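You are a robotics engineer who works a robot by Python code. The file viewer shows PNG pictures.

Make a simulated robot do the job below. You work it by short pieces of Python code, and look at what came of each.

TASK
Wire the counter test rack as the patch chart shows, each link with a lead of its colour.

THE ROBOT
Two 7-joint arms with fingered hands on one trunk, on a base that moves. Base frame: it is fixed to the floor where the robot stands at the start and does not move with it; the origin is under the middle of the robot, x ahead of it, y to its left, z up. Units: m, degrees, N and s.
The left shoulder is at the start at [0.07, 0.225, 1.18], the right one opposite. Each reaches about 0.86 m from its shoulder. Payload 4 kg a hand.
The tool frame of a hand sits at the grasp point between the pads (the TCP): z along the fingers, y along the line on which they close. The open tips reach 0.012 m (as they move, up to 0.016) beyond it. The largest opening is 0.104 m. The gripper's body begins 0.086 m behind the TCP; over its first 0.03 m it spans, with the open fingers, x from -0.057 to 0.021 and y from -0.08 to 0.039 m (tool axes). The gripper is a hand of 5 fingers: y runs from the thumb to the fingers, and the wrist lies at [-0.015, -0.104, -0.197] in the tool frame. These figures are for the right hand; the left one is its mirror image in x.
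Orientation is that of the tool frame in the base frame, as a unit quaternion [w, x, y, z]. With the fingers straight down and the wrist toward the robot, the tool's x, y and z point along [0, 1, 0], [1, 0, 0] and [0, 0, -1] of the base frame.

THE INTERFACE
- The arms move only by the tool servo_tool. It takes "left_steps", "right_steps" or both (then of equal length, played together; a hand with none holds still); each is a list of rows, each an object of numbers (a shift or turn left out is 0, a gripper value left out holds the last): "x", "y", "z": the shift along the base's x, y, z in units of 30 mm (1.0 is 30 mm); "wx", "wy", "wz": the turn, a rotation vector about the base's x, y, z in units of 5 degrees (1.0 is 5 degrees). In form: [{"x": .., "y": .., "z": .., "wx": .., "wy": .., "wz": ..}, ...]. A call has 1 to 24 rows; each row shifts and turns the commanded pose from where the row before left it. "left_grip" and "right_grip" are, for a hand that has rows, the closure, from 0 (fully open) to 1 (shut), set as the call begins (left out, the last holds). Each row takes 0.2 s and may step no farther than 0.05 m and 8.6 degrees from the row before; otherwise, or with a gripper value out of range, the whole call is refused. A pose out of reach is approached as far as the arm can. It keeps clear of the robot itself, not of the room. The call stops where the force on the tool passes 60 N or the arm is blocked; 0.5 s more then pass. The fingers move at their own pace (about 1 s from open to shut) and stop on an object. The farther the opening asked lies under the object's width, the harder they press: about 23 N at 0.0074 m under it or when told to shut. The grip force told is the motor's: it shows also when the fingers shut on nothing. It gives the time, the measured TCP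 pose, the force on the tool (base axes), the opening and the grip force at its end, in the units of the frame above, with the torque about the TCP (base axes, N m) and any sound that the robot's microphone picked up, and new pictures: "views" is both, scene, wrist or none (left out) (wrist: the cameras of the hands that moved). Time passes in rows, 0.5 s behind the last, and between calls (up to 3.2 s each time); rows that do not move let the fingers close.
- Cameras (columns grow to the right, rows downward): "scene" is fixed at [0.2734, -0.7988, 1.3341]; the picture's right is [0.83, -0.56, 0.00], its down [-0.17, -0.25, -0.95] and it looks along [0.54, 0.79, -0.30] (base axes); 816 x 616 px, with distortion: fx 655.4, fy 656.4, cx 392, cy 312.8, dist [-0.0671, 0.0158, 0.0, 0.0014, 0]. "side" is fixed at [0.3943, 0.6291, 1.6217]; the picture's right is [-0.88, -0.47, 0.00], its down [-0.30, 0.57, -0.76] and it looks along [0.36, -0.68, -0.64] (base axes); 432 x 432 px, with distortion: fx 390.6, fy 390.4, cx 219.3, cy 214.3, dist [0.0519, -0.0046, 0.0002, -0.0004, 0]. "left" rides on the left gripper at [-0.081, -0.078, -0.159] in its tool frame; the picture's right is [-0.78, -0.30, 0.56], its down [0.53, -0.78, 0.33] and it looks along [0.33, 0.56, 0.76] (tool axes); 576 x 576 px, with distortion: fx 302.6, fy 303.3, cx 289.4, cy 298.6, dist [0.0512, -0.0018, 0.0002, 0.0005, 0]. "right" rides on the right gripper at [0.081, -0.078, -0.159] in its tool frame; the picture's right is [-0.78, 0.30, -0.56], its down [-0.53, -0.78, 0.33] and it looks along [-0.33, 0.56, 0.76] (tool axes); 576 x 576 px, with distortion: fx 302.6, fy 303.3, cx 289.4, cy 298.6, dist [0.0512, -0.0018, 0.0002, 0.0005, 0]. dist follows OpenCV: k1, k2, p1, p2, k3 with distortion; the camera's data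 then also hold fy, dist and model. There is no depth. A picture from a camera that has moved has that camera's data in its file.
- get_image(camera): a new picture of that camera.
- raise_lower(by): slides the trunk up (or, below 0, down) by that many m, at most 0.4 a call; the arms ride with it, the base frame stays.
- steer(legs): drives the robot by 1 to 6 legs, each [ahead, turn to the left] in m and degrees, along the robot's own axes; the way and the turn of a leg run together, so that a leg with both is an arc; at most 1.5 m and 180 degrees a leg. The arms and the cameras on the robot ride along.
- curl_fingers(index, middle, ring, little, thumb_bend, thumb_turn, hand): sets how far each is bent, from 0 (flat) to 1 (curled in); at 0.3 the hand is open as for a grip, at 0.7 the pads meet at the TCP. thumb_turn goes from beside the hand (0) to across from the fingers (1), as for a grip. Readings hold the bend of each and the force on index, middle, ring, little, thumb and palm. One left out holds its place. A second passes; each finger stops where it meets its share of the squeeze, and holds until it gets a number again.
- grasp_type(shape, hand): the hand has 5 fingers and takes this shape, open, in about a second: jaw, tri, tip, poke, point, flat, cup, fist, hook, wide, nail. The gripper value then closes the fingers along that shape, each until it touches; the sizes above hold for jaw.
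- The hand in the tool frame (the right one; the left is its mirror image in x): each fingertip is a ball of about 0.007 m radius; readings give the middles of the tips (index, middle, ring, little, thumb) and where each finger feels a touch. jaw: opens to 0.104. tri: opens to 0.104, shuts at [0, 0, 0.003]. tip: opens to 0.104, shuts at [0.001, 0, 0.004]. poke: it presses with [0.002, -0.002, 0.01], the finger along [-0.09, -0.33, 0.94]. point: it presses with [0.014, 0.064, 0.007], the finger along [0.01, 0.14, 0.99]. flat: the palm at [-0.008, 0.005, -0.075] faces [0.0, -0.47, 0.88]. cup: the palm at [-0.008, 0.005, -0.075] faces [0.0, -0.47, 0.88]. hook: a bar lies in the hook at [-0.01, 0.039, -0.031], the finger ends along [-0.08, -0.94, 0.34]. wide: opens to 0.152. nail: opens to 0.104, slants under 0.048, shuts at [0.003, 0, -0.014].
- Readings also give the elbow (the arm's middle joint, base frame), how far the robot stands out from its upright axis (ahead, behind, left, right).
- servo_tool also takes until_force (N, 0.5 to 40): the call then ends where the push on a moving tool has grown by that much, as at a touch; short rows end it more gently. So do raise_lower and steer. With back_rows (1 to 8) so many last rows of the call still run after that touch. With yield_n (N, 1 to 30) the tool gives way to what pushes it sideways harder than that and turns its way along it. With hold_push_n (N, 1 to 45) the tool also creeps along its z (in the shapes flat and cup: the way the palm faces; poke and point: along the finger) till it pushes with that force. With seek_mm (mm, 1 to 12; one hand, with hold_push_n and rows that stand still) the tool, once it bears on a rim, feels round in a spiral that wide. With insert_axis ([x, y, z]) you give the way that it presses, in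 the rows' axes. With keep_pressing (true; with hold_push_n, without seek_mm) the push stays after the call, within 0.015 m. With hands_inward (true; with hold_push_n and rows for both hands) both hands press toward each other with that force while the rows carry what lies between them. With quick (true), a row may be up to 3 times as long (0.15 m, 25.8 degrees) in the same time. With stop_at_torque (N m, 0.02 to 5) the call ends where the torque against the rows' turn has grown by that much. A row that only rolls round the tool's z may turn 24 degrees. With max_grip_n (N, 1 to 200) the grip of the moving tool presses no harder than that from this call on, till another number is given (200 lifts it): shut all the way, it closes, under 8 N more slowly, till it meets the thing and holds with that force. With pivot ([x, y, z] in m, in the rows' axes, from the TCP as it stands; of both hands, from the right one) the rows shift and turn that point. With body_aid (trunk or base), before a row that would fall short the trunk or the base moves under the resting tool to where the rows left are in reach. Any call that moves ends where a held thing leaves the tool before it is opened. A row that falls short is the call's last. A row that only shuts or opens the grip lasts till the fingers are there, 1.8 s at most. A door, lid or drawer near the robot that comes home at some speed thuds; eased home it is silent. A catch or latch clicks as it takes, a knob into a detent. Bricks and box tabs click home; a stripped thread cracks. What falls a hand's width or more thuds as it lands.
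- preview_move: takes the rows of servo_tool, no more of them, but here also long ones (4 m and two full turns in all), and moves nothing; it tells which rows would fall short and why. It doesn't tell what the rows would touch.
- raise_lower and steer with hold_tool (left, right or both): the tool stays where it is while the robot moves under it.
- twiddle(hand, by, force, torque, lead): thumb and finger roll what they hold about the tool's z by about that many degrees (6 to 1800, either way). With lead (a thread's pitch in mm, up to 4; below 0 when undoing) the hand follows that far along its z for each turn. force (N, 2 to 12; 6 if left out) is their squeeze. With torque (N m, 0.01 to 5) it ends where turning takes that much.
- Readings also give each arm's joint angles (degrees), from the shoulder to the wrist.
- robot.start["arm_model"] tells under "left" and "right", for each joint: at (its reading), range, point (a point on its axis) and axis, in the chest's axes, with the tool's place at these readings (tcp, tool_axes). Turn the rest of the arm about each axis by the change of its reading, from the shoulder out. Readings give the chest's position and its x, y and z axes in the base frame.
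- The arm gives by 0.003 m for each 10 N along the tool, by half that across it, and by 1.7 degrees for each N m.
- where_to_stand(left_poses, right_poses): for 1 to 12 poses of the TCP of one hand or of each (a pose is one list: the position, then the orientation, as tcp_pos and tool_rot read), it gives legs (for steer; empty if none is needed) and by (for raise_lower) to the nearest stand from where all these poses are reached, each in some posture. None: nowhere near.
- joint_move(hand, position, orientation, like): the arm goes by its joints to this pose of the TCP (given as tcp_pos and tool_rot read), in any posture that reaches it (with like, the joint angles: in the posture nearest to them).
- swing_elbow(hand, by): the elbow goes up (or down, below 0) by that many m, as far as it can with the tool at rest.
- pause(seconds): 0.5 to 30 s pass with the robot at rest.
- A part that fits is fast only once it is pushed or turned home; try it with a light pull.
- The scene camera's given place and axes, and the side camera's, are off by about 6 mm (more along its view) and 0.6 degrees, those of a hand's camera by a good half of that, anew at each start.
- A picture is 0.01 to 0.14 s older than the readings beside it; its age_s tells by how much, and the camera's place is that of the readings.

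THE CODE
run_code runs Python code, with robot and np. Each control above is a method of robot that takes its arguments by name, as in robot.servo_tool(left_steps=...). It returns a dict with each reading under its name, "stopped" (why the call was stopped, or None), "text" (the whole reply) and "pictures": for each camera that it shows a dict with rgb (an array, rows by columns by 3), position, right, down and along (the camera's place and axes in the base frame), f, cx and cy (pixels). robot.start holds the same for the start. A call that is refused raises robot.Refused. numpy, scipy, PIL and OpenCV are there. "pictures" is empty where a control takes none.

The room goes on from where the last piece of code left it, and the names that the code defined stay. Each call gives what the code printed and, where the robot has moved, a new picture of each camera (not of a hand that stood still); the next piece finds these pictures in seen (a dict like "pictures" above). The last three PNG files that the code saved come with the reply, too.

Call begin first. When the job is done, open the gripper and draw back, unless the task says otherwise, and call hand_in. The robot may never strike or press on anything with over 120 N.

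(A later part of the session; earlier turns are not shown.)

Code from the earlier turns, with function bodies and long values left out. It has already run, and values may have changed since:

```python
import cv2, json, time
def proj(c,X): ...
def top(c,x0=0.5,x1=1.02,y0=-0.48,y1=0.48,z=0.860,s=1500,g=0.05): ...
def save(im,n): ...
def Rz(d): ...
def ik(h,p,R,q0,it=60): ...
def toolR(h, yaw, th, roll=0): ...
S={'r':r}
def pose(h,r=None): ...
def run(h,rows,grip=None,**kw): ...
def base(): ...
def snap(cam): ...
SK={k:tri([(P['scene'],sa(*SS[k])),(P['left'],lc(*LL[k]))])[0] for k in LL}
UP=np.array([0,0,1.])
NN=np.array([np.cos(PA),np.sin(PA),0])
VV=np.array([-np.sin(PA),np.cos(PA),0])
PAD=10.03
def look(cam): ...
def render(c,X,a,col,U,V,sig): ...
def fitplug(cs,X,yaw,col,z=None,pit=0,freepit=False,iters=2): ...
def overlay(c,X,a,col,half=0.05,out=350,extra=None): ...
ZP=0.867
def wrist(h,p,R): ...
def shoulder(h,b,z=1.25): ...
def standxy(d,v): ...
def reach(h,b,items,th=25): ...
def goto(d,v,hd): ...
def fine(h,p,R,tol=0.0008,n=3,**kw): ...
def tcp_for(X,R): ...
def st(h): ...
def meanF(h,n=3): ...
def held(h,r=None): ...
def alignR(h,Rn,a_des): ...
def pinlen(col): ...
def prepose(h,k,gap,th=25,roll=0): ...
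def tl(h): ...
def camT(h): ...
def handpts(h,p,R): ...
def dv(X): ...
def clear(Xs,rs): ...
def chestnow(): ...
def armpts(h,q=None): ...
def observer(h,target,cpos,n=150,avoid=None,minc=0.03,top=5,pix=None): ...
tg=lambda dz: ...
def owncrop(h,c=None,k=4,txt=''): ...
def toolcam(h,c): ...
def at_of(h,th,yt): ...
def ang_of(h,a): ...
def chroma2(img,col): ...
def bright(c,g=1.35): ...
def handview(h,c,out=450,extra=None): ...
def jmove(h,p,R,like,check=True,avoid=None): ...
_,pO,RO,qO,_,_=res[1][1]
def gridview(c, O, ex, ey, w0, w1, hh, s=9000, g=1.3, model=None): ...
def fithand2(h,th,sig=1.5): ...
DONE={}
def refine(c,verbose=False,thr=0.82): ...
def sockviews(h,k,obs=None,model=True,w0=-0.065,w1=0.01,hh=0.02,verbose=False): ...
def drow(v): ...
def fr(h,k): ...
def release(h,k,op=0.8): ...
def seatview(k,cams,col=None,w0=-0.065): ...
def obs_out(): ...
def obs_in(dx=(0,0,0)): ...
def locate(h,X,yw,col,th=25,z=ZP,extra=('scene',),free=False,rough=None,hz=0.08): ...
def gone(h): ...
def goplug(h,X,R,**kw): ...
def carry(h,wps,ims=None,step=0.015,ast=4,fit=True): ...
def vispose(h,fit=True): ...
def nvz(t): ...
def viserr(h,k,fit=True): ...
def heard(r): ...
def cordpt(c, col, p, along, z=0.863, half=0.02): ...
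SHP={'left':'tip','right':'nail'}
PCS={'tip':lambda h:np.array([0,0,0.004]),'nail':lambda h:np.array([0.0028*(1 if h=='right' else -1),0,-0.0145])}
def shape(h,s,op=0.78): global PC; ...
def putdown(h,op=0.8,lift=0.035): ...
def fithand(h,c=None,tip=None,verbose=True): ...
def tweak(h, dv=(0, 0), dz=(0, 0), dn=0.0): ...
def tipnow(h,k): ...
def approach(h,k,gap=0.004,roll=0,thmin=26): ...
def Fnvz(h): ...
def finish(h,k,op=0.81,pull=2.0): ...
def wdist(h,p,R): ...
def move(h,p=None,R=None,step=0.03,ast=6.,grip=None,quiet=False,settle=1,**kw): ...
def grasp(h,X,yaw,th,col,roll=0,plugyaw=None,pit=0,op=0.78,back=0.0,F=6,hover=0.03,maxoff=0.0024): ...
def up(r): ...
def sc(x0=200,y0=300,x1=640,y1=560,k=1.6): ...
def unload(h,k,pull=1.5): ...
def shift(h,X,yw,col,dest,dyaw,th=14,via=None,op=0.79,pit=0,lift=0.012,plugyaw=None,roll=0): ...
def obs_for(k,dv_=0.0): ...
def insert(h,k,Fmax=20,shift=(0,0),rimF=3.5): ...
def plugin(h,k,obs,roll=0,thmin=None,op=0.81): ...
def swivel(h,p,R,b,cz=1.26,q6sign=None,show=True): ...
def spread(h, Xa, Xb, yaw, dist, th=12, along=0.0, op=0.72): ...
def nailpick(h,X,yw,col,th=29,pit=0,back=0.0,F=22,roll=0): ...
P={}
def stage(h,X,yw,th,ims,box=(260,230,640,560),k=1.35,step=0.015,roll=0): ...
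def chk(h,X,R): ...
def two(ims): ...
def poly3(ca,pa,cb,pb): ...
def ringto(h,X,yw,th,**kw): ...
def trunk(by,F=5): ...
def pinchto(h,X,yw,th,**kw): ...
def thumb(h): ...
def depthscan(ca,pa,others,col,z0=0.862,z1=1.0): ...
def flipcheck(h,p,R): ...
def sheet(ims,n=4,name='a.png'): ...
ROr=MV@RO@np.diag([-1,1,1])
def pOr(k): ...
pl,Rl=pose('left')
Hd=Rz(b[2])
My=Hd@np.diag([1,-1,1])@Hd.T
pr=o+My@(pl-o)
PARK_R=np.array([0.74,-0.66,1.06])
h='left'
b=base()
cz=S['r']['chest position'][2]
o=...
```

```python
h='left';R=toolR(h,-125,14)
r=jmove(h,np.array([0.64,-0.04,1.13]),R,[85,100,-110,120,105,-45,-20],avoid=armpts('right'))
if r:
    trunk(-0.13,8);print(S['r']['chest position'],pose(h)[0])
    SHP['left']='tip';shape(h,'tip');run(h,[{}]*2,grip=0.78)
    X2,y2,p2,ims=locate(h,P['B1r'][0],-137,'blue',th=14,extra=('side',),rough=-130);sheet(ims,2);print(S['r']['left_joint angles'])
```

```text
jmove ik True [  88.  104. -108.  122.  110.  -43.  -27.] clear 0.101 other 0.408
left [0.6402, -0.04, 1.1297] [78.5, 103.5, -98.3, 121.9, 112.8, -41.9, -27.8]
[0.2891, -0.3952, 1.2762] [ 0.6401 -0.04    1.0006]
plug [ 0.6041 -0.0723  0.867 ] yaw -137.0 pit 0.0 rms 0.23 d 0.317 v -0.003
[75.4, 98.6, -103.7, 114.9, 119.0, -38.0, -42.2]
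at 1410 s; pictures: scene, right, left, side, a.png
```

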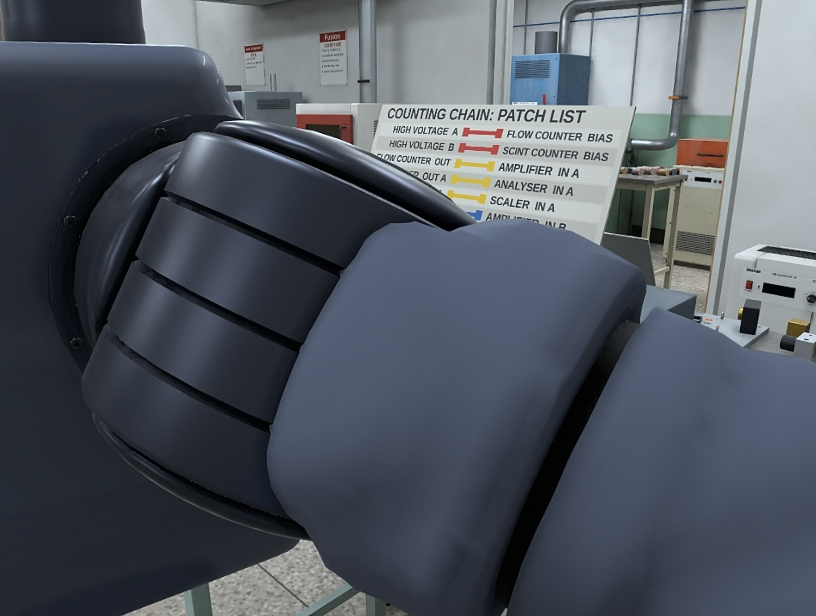

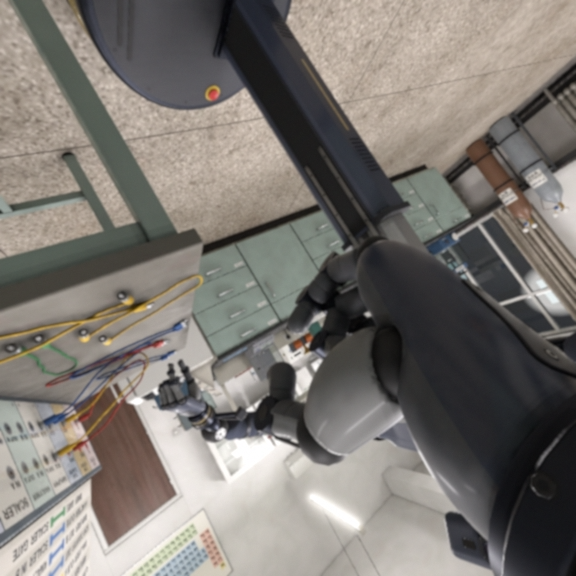

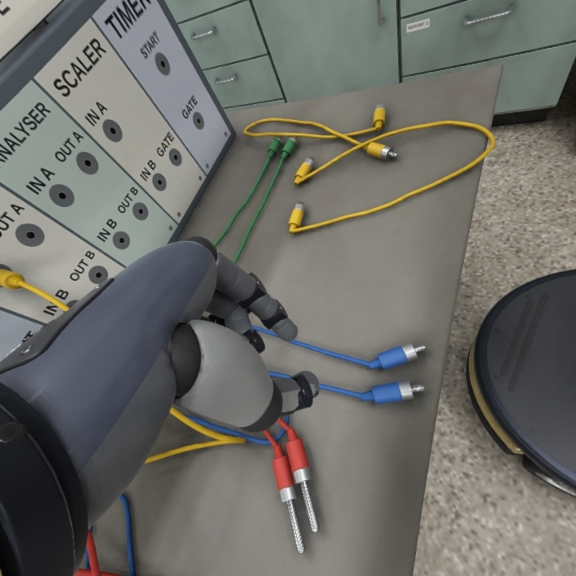

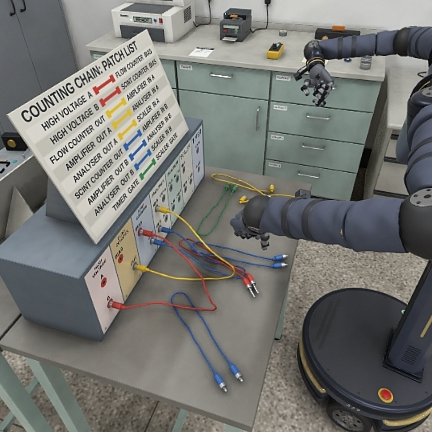

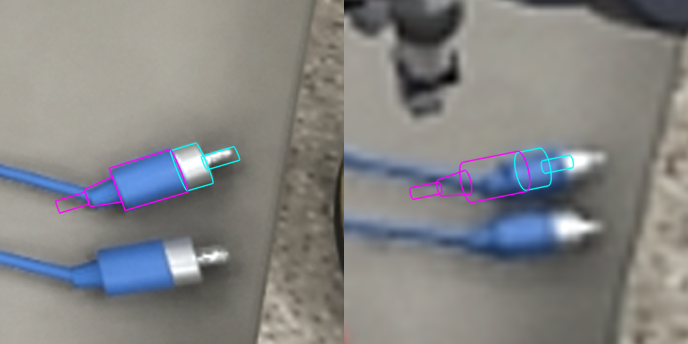

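```python
move('right',PARK_R+[0.02,0.05,0.12],ROr)
Xn=spread(h,X2,P['B1l'][0],-137,0.04,th=12,along=-0.002)
X2,y2,p2,ims=locate(h,Xn,-137,'blue',th=20,extra=(),rough=-125);sheet(ims,2);print(S['r']['left_joint angles'])
```

```text
right at [ 0.762  -0.6096  1.1811] err 2.3mm 0.3deg F [-0.3, 0.1, 1.1] q [72, 59, -64, 84, 145, -100, 159] elb z 1.23
finger 4 sep 24.8 touch z 0.8709
t 1426.1 gap 25.1 gF 0.1 ff [0.0, 0.0, 0.0, 0.1, 0.1] F [0.0, -0.4, -0.9] tips [-0.6, 21.3, 4.0] [0.4, -22.3, 3.0] touch ['--', '--']
plug [ 0.6239 -0.1067  0.867 ] yaw -155.4 pit 0.0 rms 0.05 d 0.304 v -0.040
[72.5, 93.9, -100.7, 112.7, 122.6, -36.7, -36.0]
at 1429 s; pictures: scene, right, left, side, a.png
```

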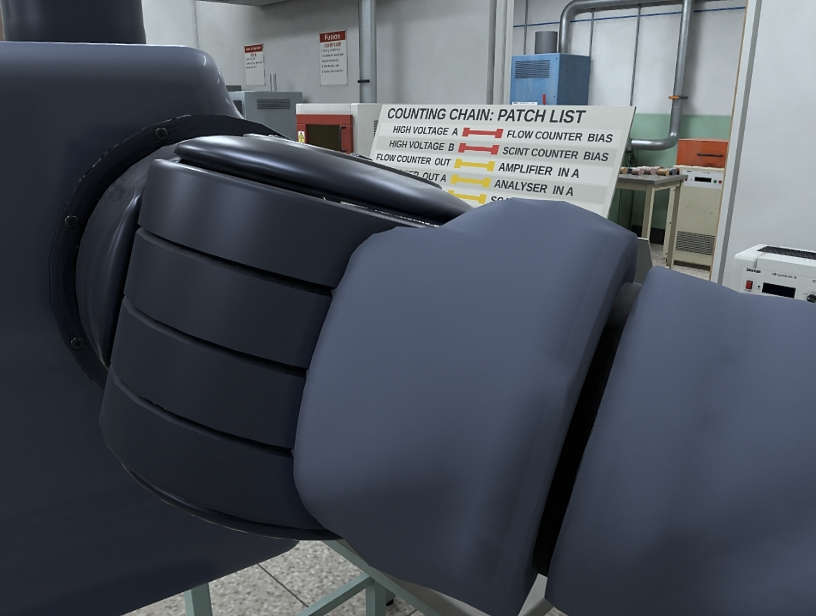

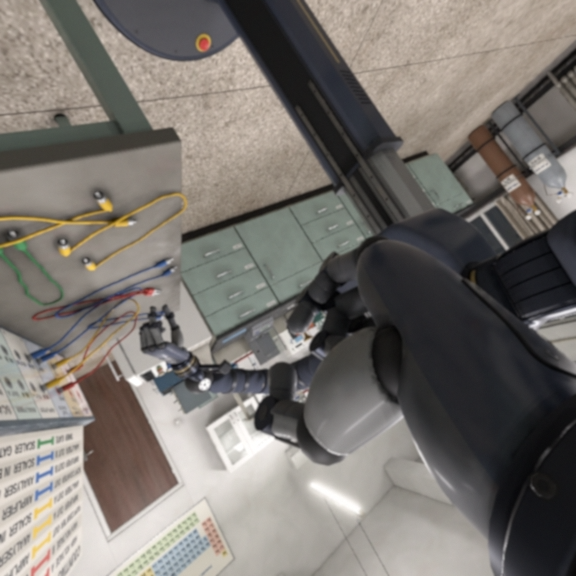

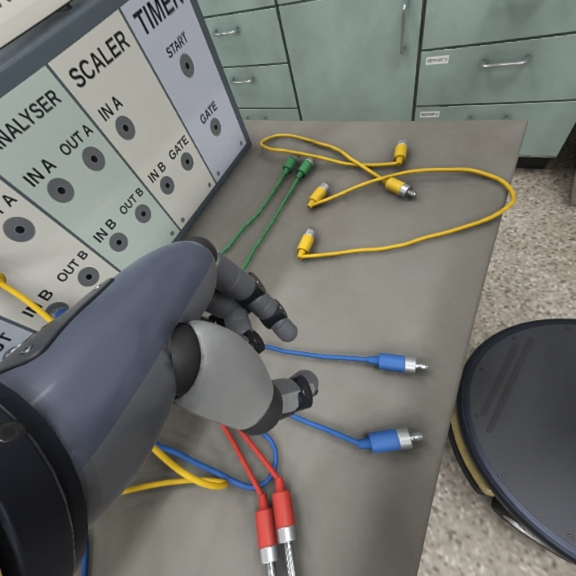

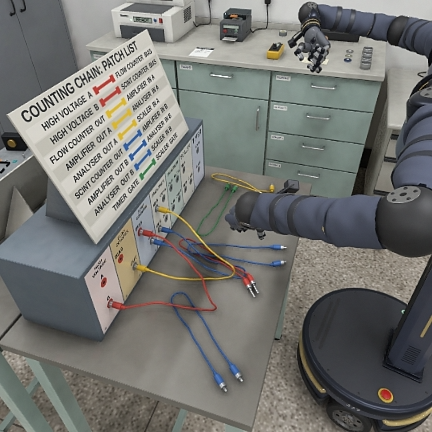

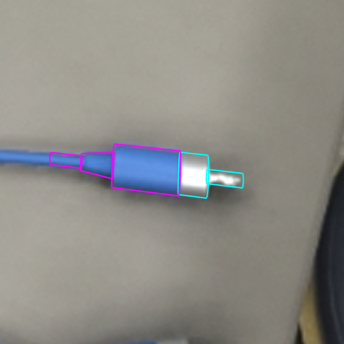

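```python
R=toolR(h,y2,28);swivel(h,X2-R@PCS['nail'](h),R,base(),cz=1.276,q6sign=-1)
ok=nailpick(h,X2,y2,'blue',th=28);print(ok,S['r']['left_joint angles'])
sheet([owncrop(h,snap(h))],1)
```

```text
elb 1.10 [2, 59, -22, 97, 103, -73, -50]
      elb 1.17 [25, 71, -57, 97, 118, -58, -56]
      elb 1.21 [52, 73, -91, 97, 130, -50, -62]
      elb 1.23 [70, 72, -114, 97, 138, -46, -68]
      elb 1.25 [82, 70, -130, 97, 146, -43, -73]
      elb 1.26 [89, 67, -140, 97, 153, -41, -79]
pinch-aim mm [ 0.4 -1.6  0.4]
t 1440.2 gap 23.2 gF 0.0 ff [1.8, 0.0, 0.0, 0.0, 4.0] F [-0.54, 0.94, 4.72] tips [-3.4, 19.1, -14.0] [-2.8, -19.0, -14.4] touch [[2.9, 22.5, -7.9], [1.8, -22.2, -7.8]]
t 1441.5 gap 9.6 gF 6.0 ff [7.6, 0.1, 0.1, 0.1, 6.0] F [-0.07, 0.14, 4.2] tips [-4.1, 10.3, -13.9] [-3.0, -14.0, -15.8] touch [[-2.1, 7.5, -11.5], [-1.8, -9.1, -14.2]]
th 28.1 off 1.9
   at [ 0.622 -0.105  0.881] F [ 0.  -0.4 -0.1] gF 3.0 gap 0.0085 q [67, 75, -108, 100, 134, -48, -65]
t 1443.6 gap 7.4 gF 9.9 ff [8.6, 0.1, 0.0, 0.0, 8.7] F [0.06, 0.09, -0.1] tips [-3.6, 10.5, -12.8] [-2.1, -12.3, -14.8] touch [[-2.9, 5.0, -12.7], [-2.1, -8.2, -13.9]]
True [66.7, 74.8, -107.8, 99.7, 134.0, -47.9, -64.5]
at 1444 s; pictures: scene, left, side, a.png
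```

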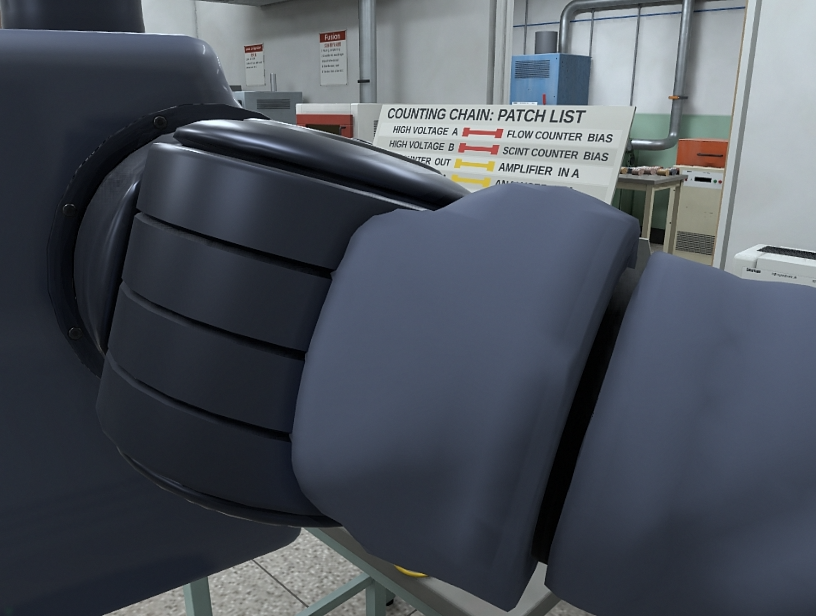

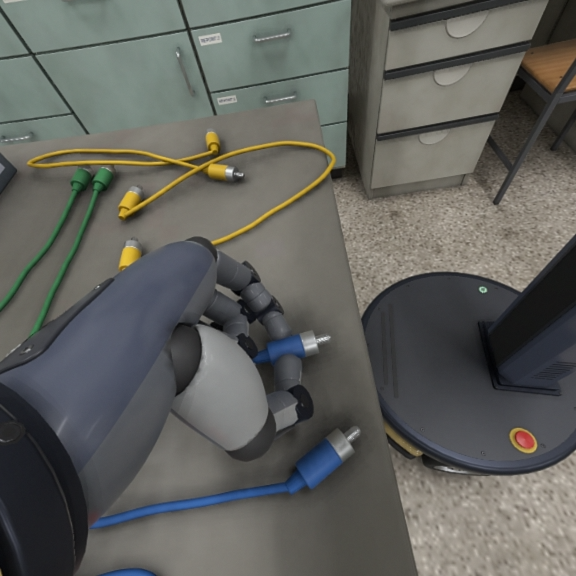

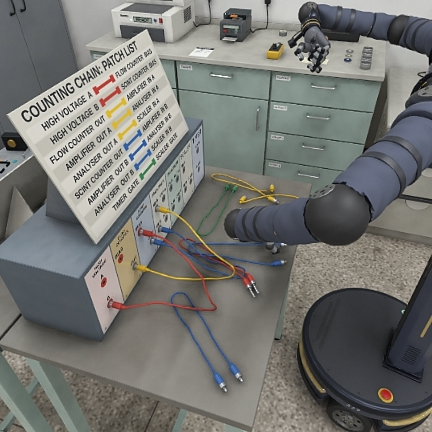

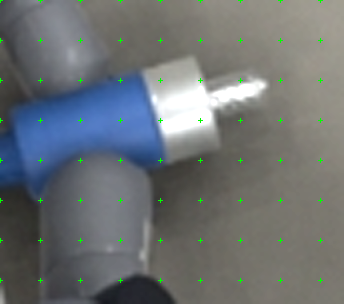

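```python
def rv_(k=1.0):
    c=snap('right')['rgb'];im=cv2.rotate(np.ascontiguousarray(c[100:520,0:300]),cv2.ROTATE_180);return cv2.resize(im,None,fx=k,fy=k,interpolation=cv2.INTER_CUBIC)
def sd_(box=(130,100,330,330),k=1.7):
    x0,y0,x1,y1=box;return cv2.resize(np.ascontiguousarray(snap('side')['rgb'][y0:y1,x0:x1]),None,fx=k,fy=k,interpolation=cv2.INTER_CUBIC)
def stg(h,X,yw,th,ims,step=0.012,roll=0,view=None):
    R=toolR(h,yw,th,roll);cl,w=chk(h,X,R);print('clr',cl,'wd %.2f'%w,end='')
    if cl<0.012: print(' too near');return False
    ok=carry(h,[(np.array(X),R)],fit=False,step=step);ims.append((view or (lambda:np.hstack([sd_(k=1.45),rv_(0.794)[:334]]) if False else sd_()))());return ok
ims=[]
for X,yw,th in (([0.66,-0.10,0.96],-140,26),([0.72,-0.085,1.03],-120,24),([0.78,-0.07,1.09],-105,24),([0.80,-0.07,1.15],-100,28)):
    if not stg(h,X,yw,th,ims): break
sheet(ims,2)
```

```text
clr 0.074 wd 0.41   at [ 0.66  -0.103  0.963] F [ 0.6  0.3 -0.3] gF 9.6 gap 0.0073 q [74, 84, -102, 108, 130, -45, -44]
clr 0.126 wd 0.39   at [ 0.719 -0.084  1.029] F [ 0.4  1.  -0.5] gF 9.8 gap 0.0073 q [80, 88, -96, 111, 117, -42, -15]
clr 0.09 wd 0.41   at [ 0.782 -0.071  1.088] F [0.2 0.2 0.5] gF 9.8 gap 0.0073 q [85, 84, -90, 108, 106, -46, 10]
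clr 0.11 wd 0.42   at [ 0.798 -0.07   1.153] F [-0.1  0.2 -0.5] gF 9.7 gap 0.0072 q [89, 84, -85, 106, 108, -51, 17]
at 1453 s; pictures: scene, left, side, a.png
```

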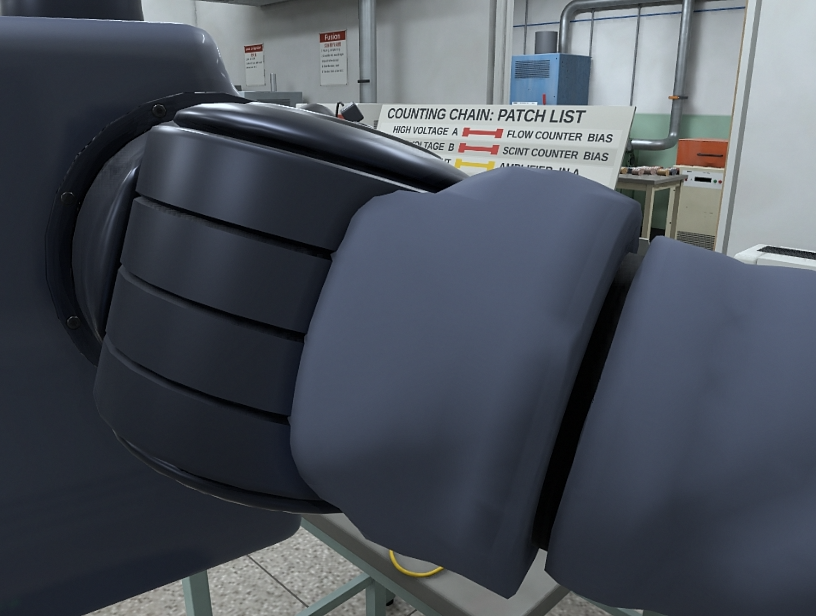

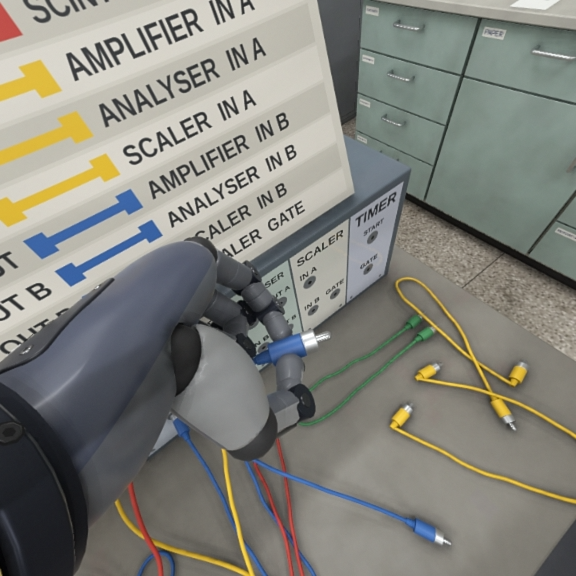

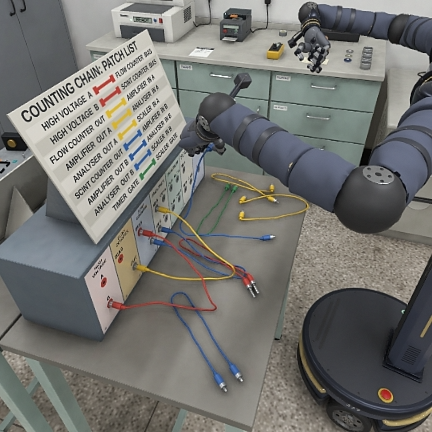

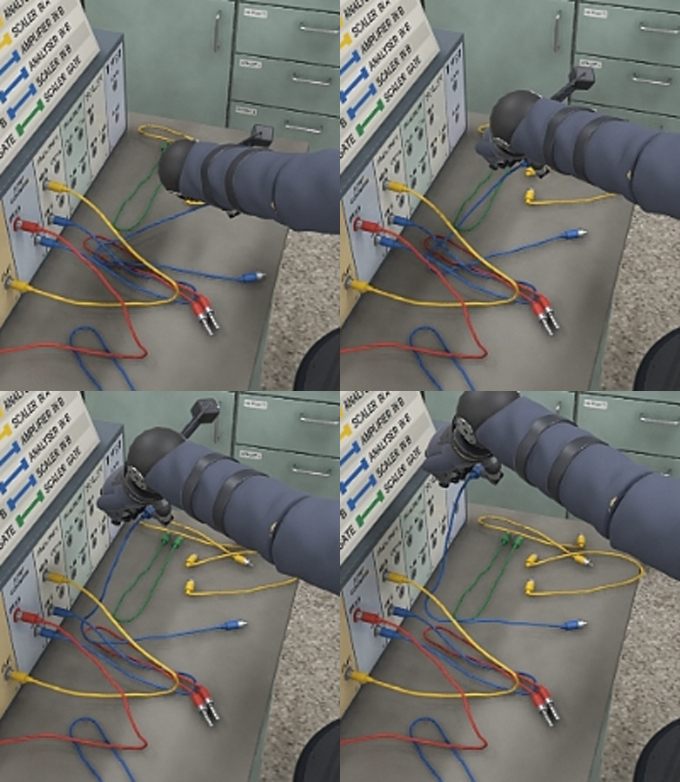

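```python
ims=[];k='AOB'
for X,yw,th in (([0.785,-0.06,1.10],-70,26),([0.785,-0.05,1.04],-40,26),([0.80,-0.04,0.99],-15,27),(SK[k]-NN*0.075+UP*0.015,PAD,28)):
    if not stg(h,X,yw,th,ims): break
sheet(ims,2)
```

```text
clr 0.108 wd 0.34   at [ 0.786 -0.06   1.098] F [ 0.   0.4 -0.2] gF 9.7 gap 0.0072 q [87, 89, -91, 123, 65, -48, 73]
clr 0.106 wd 0.31   at [ 0.784 -0.051  1.039] F [-0.8 -0.2 -0.3] gF 9.8 gap 0.0071 q [79, 82, -95, 130, 34, -68, 122]
clr 0.096 wd 0.35   at [ 0.799 -0.039  0.989] F [ 0.  -0.1 -0.6] gF 10.0 gap 0.0071 q [73, 69, -97, 122, 29, -86, 149]
clr 0.055 wd 0.44   at [ 0.843 -0.027  0.944] F [ 0.5 -0.2  1. ] gF 9.8 gap 0.0071 q [69, 52, -94, 101, 34, -98, 166]
at 1462 s; pictures: scene, left, side, a.png
```

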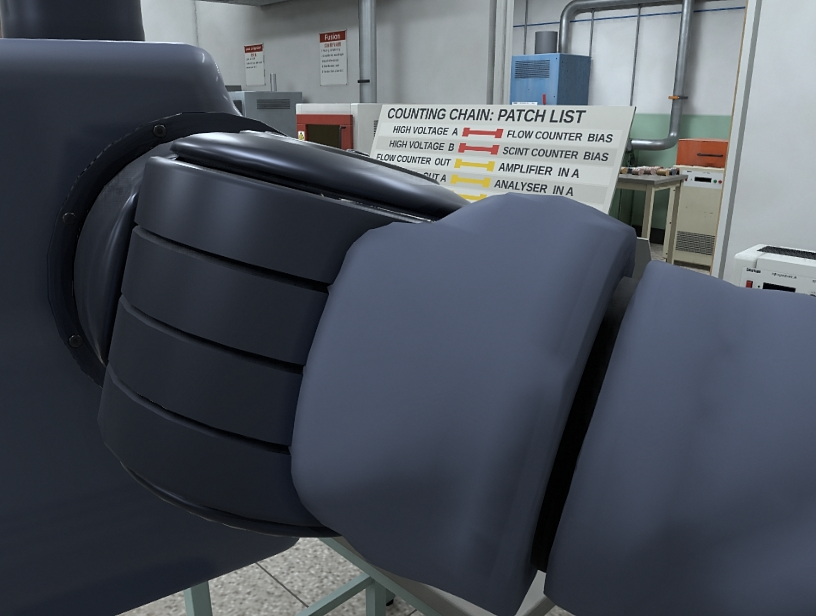

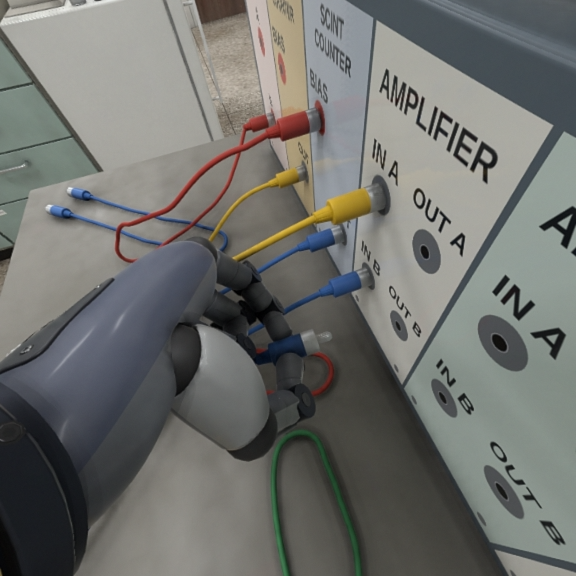

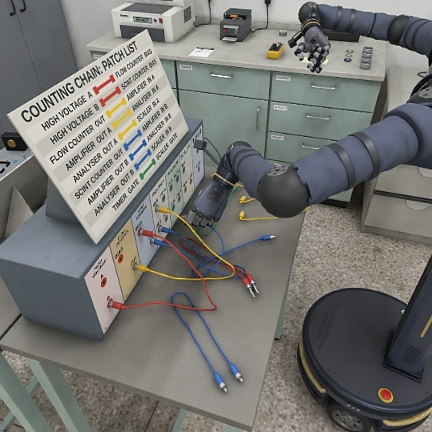

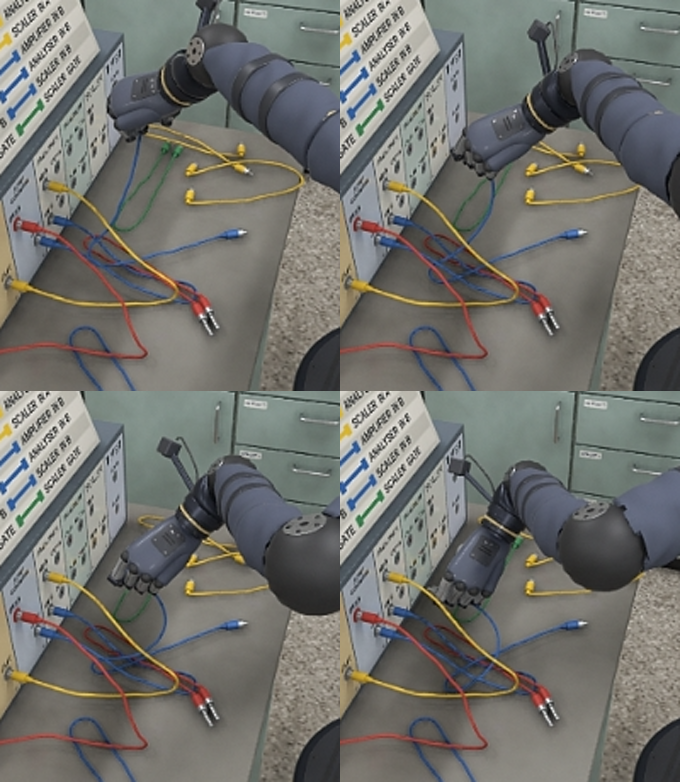

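```python
def armgap(h,p,R):
    ch,hd=chestnow();q,ok=ik(h,Rz(-hd)@(np.array(p)-ch),Rz(-hd)@R,np.array(S['r'][h+'_joint angles']));A,ra=armpts(h,q);Bq,rb=armpts('left' if h=='right' else 'right')
    return ok,round(float((np.linalg.norm(A[:,None]-Bq[None],axis=2)-ra[:,None]-rb[None]).min()),3),round(float(clear(A,ra).min()),3),np.round(q).astype(int).tolist()
def obsr_in(k,d=(0,0,0)):
    p=pOr(k)+d;g=armgap('right',p,ROr);print(g)
    if g[1]<0.04 or g[2]<0.03: print('observer not moved');return False
    if (p-pose('right')[0])@VV>0.1: move('right',p-VV*0.09+UP*0.03,ROr,quiet=True)
    move('right',p,ROr,quiet=True,step=0.02,until_force=8);return True
def obsr_out(): 
    p,_=pose('right');move('right',p-VV*0.05+UP*0.05,ROr,quiet=True);move('right',PARK_R+[0.02,0.05,0.09],ROr,quiet=True)
carry(h,[(SK[k]-NN*0.06,toolR(h,PAD,28))],fit=False)
if obsr_in(k): sheet(sockviews(h,k,'right',w0=-0.09),1)
```

```text
at [ 0.858 -0.026  0.925] F [-0.8  0.4  0.6] gF 9.4 gap 0.0071 q [67, 50, -94, 96, 34, -95, 165]
(True, 0.088, 0.062, [60, 7, -79, 57, 128, -67, 152])
model tip n,v,z mm [-31.2  -1.9   0.2] yaw -0.1 pitch -0.1
at 1470 s; pictures: scene, right, left, side, a.png
```

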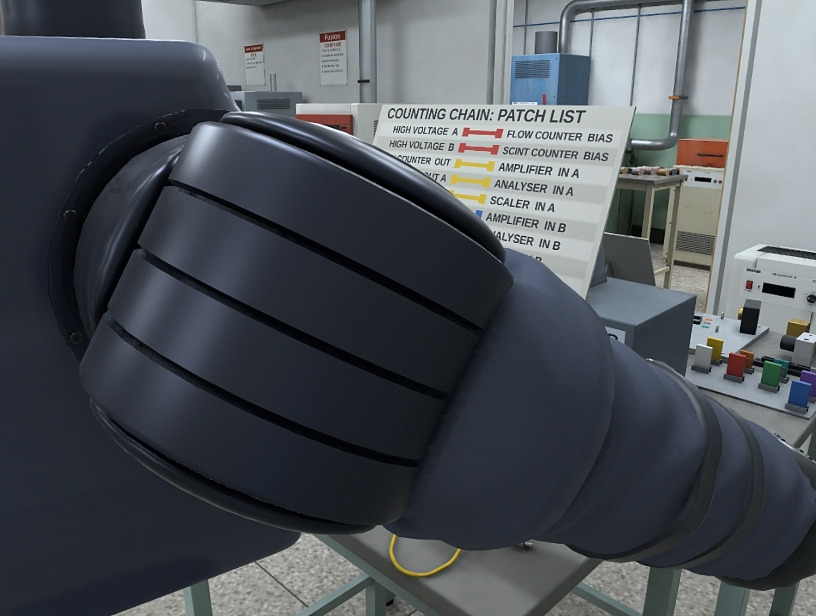

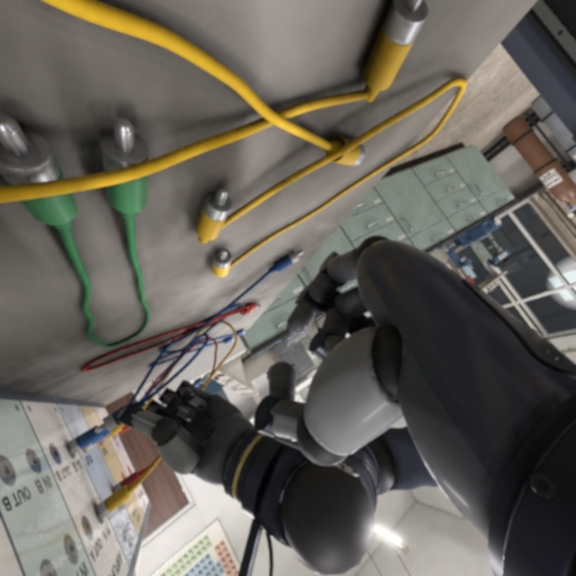

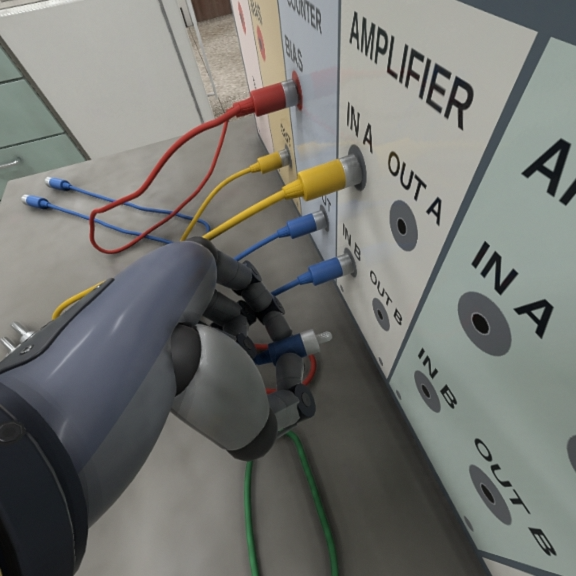

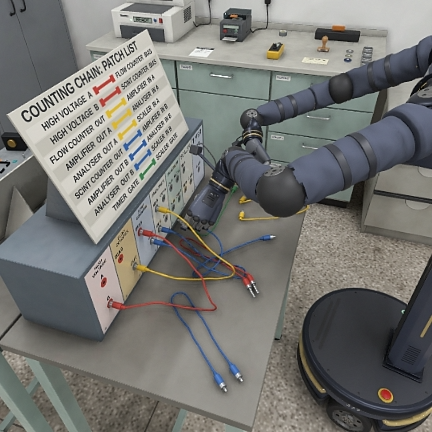

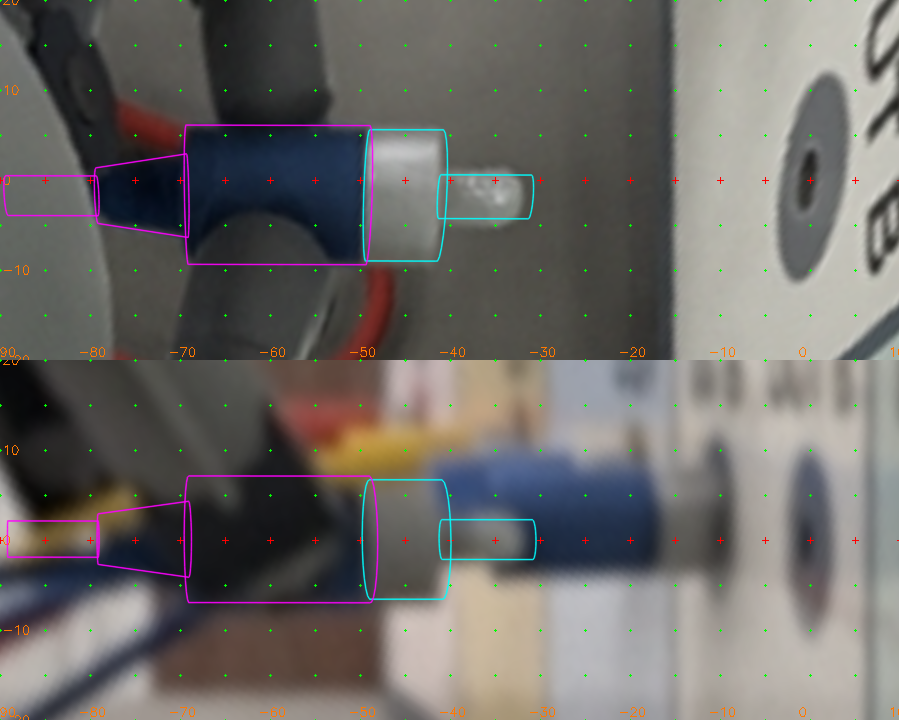

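```python
tweak(h,dv=(0,0),dz=(0.3,0),dn=-0.6)
ok=plugin(h,k,'right',roll=0);print(ok,DONE,S['r']['left_joint angles'])
```

```text
now th 27.7 yt -0.2 off 1.8 y -1.1
model tip n,v,z mm [-2.8 -0.6  0.9] yaw -0.3 pitch -0.0
   >> heard: snap
-3.6(-0.9,0.5)/0.4 -2.5(0.5,-0.4)/-0.2 -1.1(1.7,-1.2)/-0.0 -0.7(0.2,-1.4)/0.8 2.7(0.2,-0.8)/2.3 3.2(0.4,-0.9)/3.4 3.7(0.6,-0.6)/5.7 3.5(1.2,0.9)/8.4 5.9(-0.2,-0.5)/9.7 5.8(1.5,0.7)/11.6 [10.5/10.3] [10.6/12.6]
snap True F [-12.6   1.4  -0.2]
tip n,v,z [ 7.9 -0.2  0.1] F n,v,z [ 2.3 -0.1  0.4] gF 22.5 gap 0.0057
t 1492.8 gap 21.8 gF 0.0 ff [4.1, 0.0, 0.0, 0.1, 0.0] F [0.55, -1.88, 1.15] tips [-2.1, 18.5, -14.1] [-1.8, -18.1, -15.2] touch [[0.4, 40.1, -16.3], '--']
True {'AIB': 'blue', 'SO': 'blue', 'AIA': 'yellow', 'FO': 'yellow', 'SB': 'red', 'HVB': 'red', 'AOB': 'blue'} [72.5, 51.7, -93.1, 98.9, 37.4, -98.1, 161.7]
at 1496 s; pictures: scene, left, side, a.png
```

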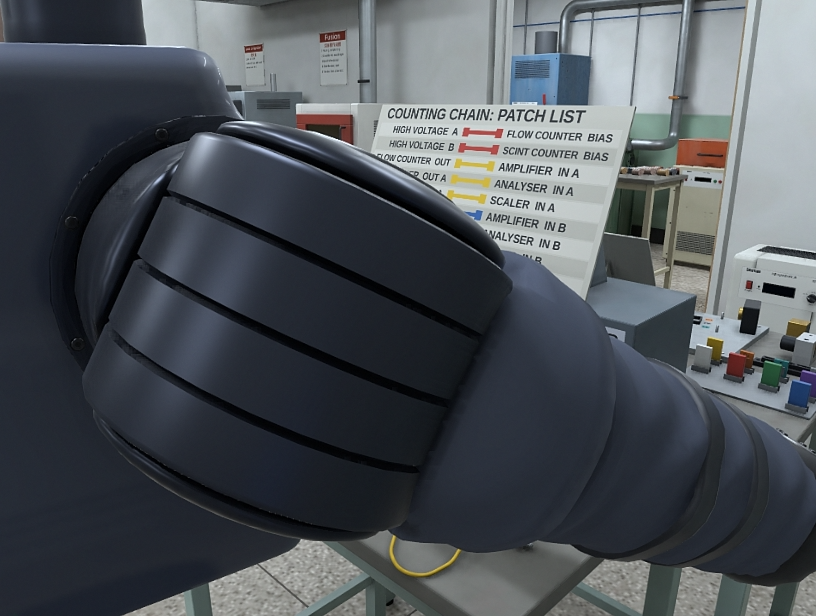

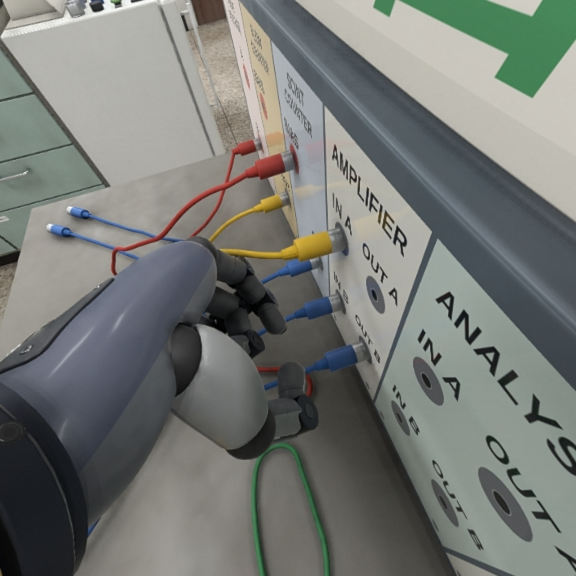

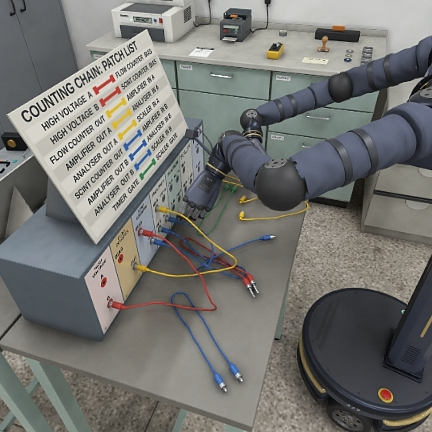

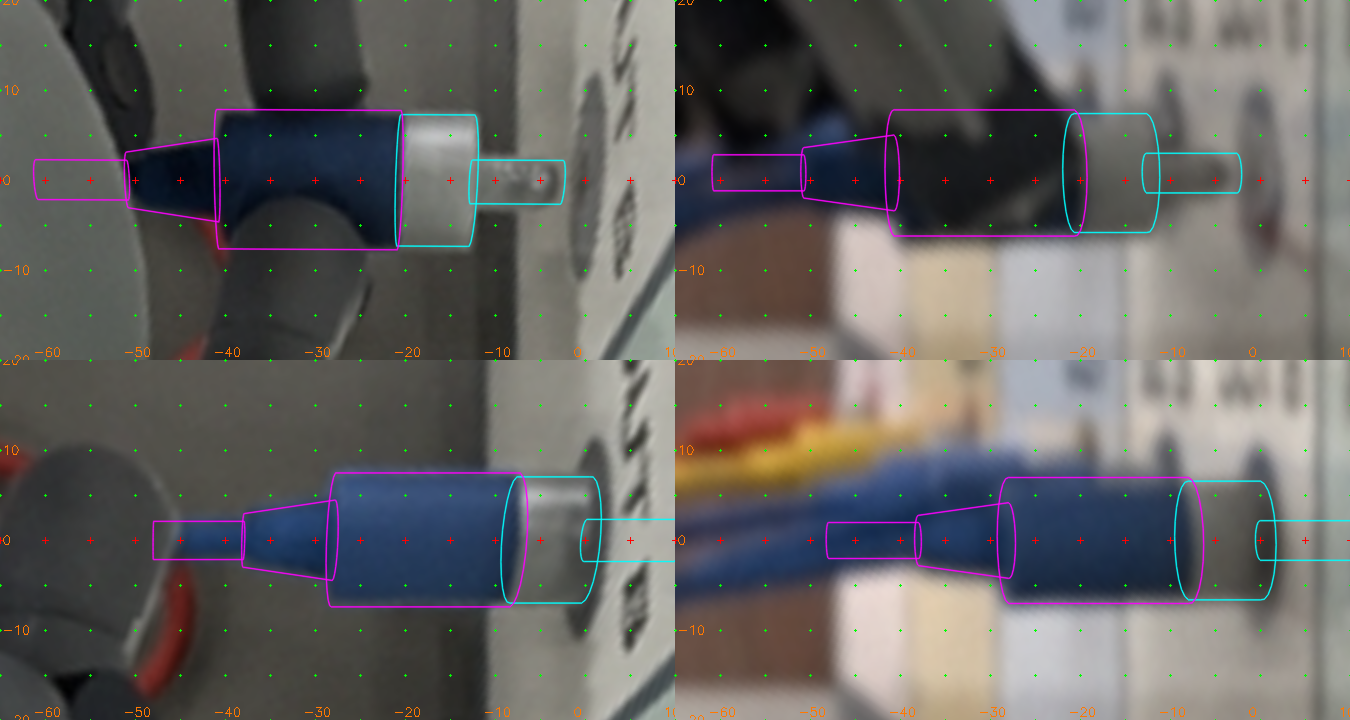

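```python
obsr_out()
p,R=pose(h);move(h,p-VV*0.03+UP*0.02-NN*0.02,R,until_force=4)
move(h,[0.76,-0.09,1.02],toolR(h,-45,22))
move(h,[0.72,-0.10,1.0],toolR(h,-100,18))
c=refine(look(h));save(top(c,0.55,0.92,-0.3,0.15,z=0.865,s=2000),'b.png')
X2,y2,p2,ims=locate(h,[0.665,-0.135,ZP],-130,'blue',th=20,extra=(),rough=-120);sheet(ims,2);print(S['r']['left_joint angles'])
```

```text
left at [ 0.8514 -0.0531  0.9796] err 5.4mm 0.1deg F [-0.8, 0.5, 0.2] q [73, 50, -91, 104, 39, -105, 164] elb z 1.21
left at [ 0.7599 -0.0915  1.0161] err 4.2mm 0.2deg F [-0.3, -0.6, 0.0] q [77, 78, -95, 135, 32, -74, 122] elb z 1.25
left at [ 0.7192 -0.1008  1.0002] err 1.1mm 0.4deg F [-0.3, -0.1, 0.3] q [75, 90, -94, 126, 72, -35, 39] elb z 1.27
plug [ 0.6634 -0.1279  0.867 ] yaw -138.8 pit 0.0 rms 0.10 d 0.269 v -0.068
[67.3, 87.1, -98.3, 113.8, 110.0, -27.3, -18.4]
at 1509 s; pictures: scene, right, left, side, b.png, a.png
```

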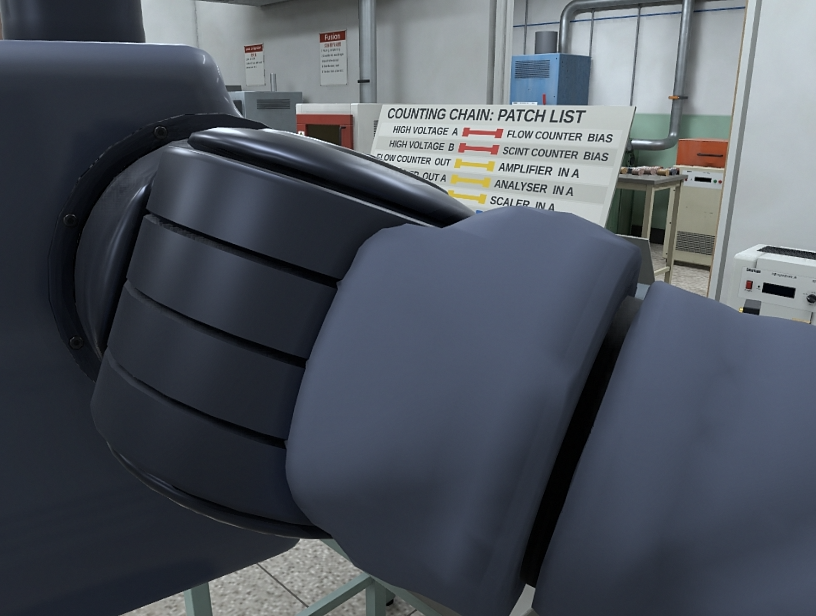

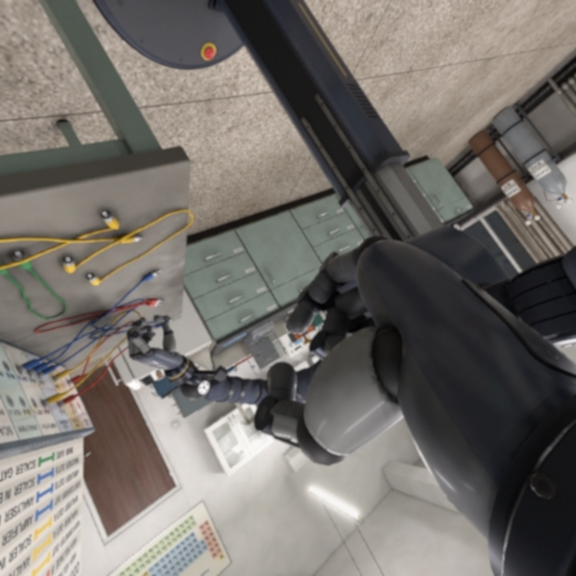

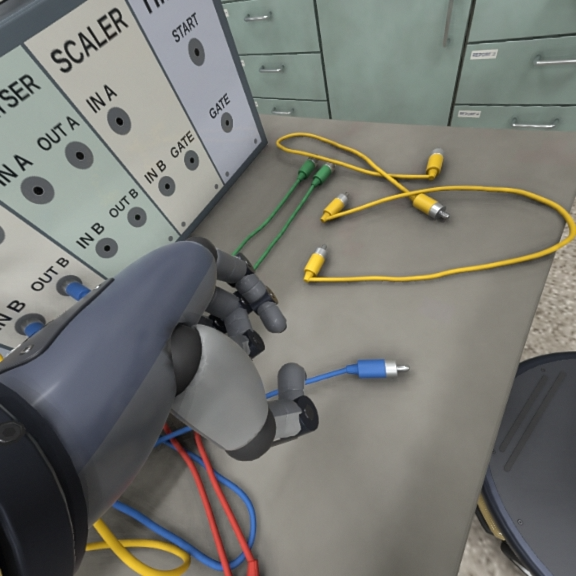

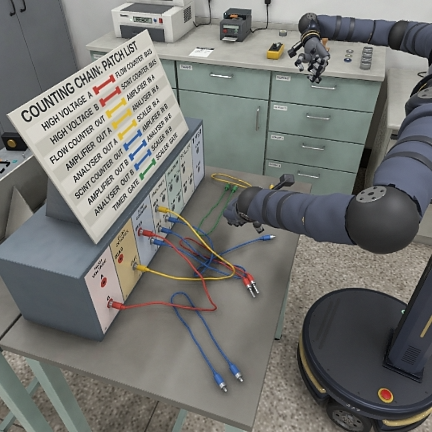

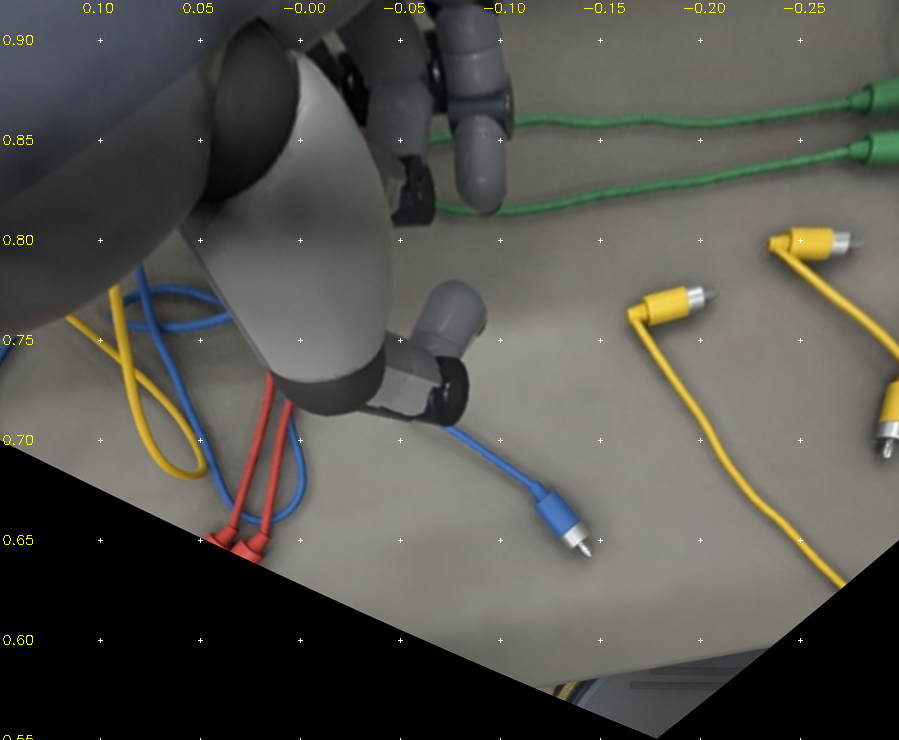

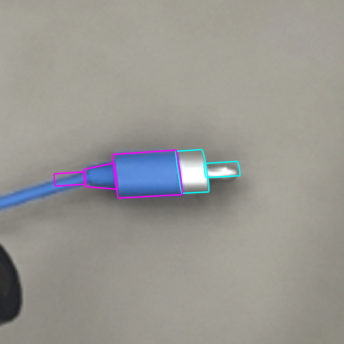

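```python
ok=nailpick(h,X2,y2,'blue',th=28);k='NIB';ims=[]
if ok:
    for X,yw,th in (([0.675,-0.17,0.95],-130,28),([0.70,-0.29,0.99],-115,26),([0.76,-0.24,1.01],-75,26),([0.80,-0.14,1.0],-30,26),(SK[k]-NN*0.075+UP*0.02,5,28),(SK[k]-NN*0.06,PAD,28)):
        ok=stg(h,X,yw,th,ims)
        if not ok: break
    sheet(ims,3,'b.png')
if ok and obsr_in(k): sheet(sockviews(h,k,'right',w0=-0.09),1)
```

```text
pinch-aim mm [-1.7  0.4  1.4]
t 1516.5 gap 23.2 gF 0.1 ff [0.7, 0.2, 0.0, 0.0, 2.0] F [-0.39, 0.04, 2.86] tips [-2.1, 19.5, -13.6] [-2.4, -18.4, -15.9] touch [[3.1, 20.5, -8.6], [13.0, 3.2, -23.8], [2.4, -21.7, -7.9]]
t 1518.0 gap 9.5 gF 3.2 ff [7.6, 0.0, 0.1, 0.0, 5.8] F [-0.01, -0.25, 2.72] tips [-3.5, 11.9, -14.5] [-3.3, -14.5, -14.6] touch [[-2.1, 8.7, -12.2], [-2.4, -8.8, -13.8]]
th 28.4 off 1.1
   at [ 0.664 -0.126  0.881] F [0.2 0.2 0.1] gF 3.1 gap 0.0088 q [60, 74, -101, 101, 133, -36, -51]
t 1519.8 gap 8.1 gF 10.4 ff [9.5, 0.0, 0.0, 0.1, 9.2] F [0.36, 0.33, -0.45] tips [-3.8, 9.3, -14.5] [-2.8, -13.0, -14.7] touch [[-3.4, 5.5, -14.2], [-1.8, -7.9, -13.6]]
clr 0.063 wd 0.38   at [ 0.676 -0.171  0.951] F [-0.3  1.  -0.3] gF 10.3 gap 0.0081 q [70, 78, -101, 115, 115, -30, -20]
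clr 0.103 wd 0.32   at [ 0.698 -0.289  0.989] F [ 0.3 -0.7 -1. ] gF 10.1 gap 0.0082 q [74, 64, -100, 129, 52, -34, 63]
clr 0.123 wd 0.30   at [ 0.759 -0.241  1.01 ] F [-0.3 -0.5 -0.8] gF 10.1 gap 0.0082 q [66, 62, -88, 132, 28, -62, 108]
clr 0.108 wd 0.33   at [ 0.801 -0.138  1.   ] F [-0.4  0.3 -0.7] gF 10.2 gap 0.0082 q [63, 58, -84, 125, 25, -91, 139]
clr 0.056 wd 0.44   at [ 0.849 -0.074  0.946] F [0.4 0.5 0.6] gF 9.8 gap 0.0077 q [59, 47, -81, 101, 27, -103, 159]
clr 0.039 wd 0.47   at [ 0.864 -0.072  0.927] F [ 1.5  0.1 -0.2] gF 9.8 gap 0.0077 q [58, 43, -80, 94, 27, -102, 160]
(True, 0.09, 0.062, [58, 13, -76, 60, 127, -71, 151])
model tip n,v,z mm [-30.9  -0.3   1.8] yaw -0.2 pitch -0.5
at 1540 s; pictures: scene, right, left, side, b.png, a.png
```

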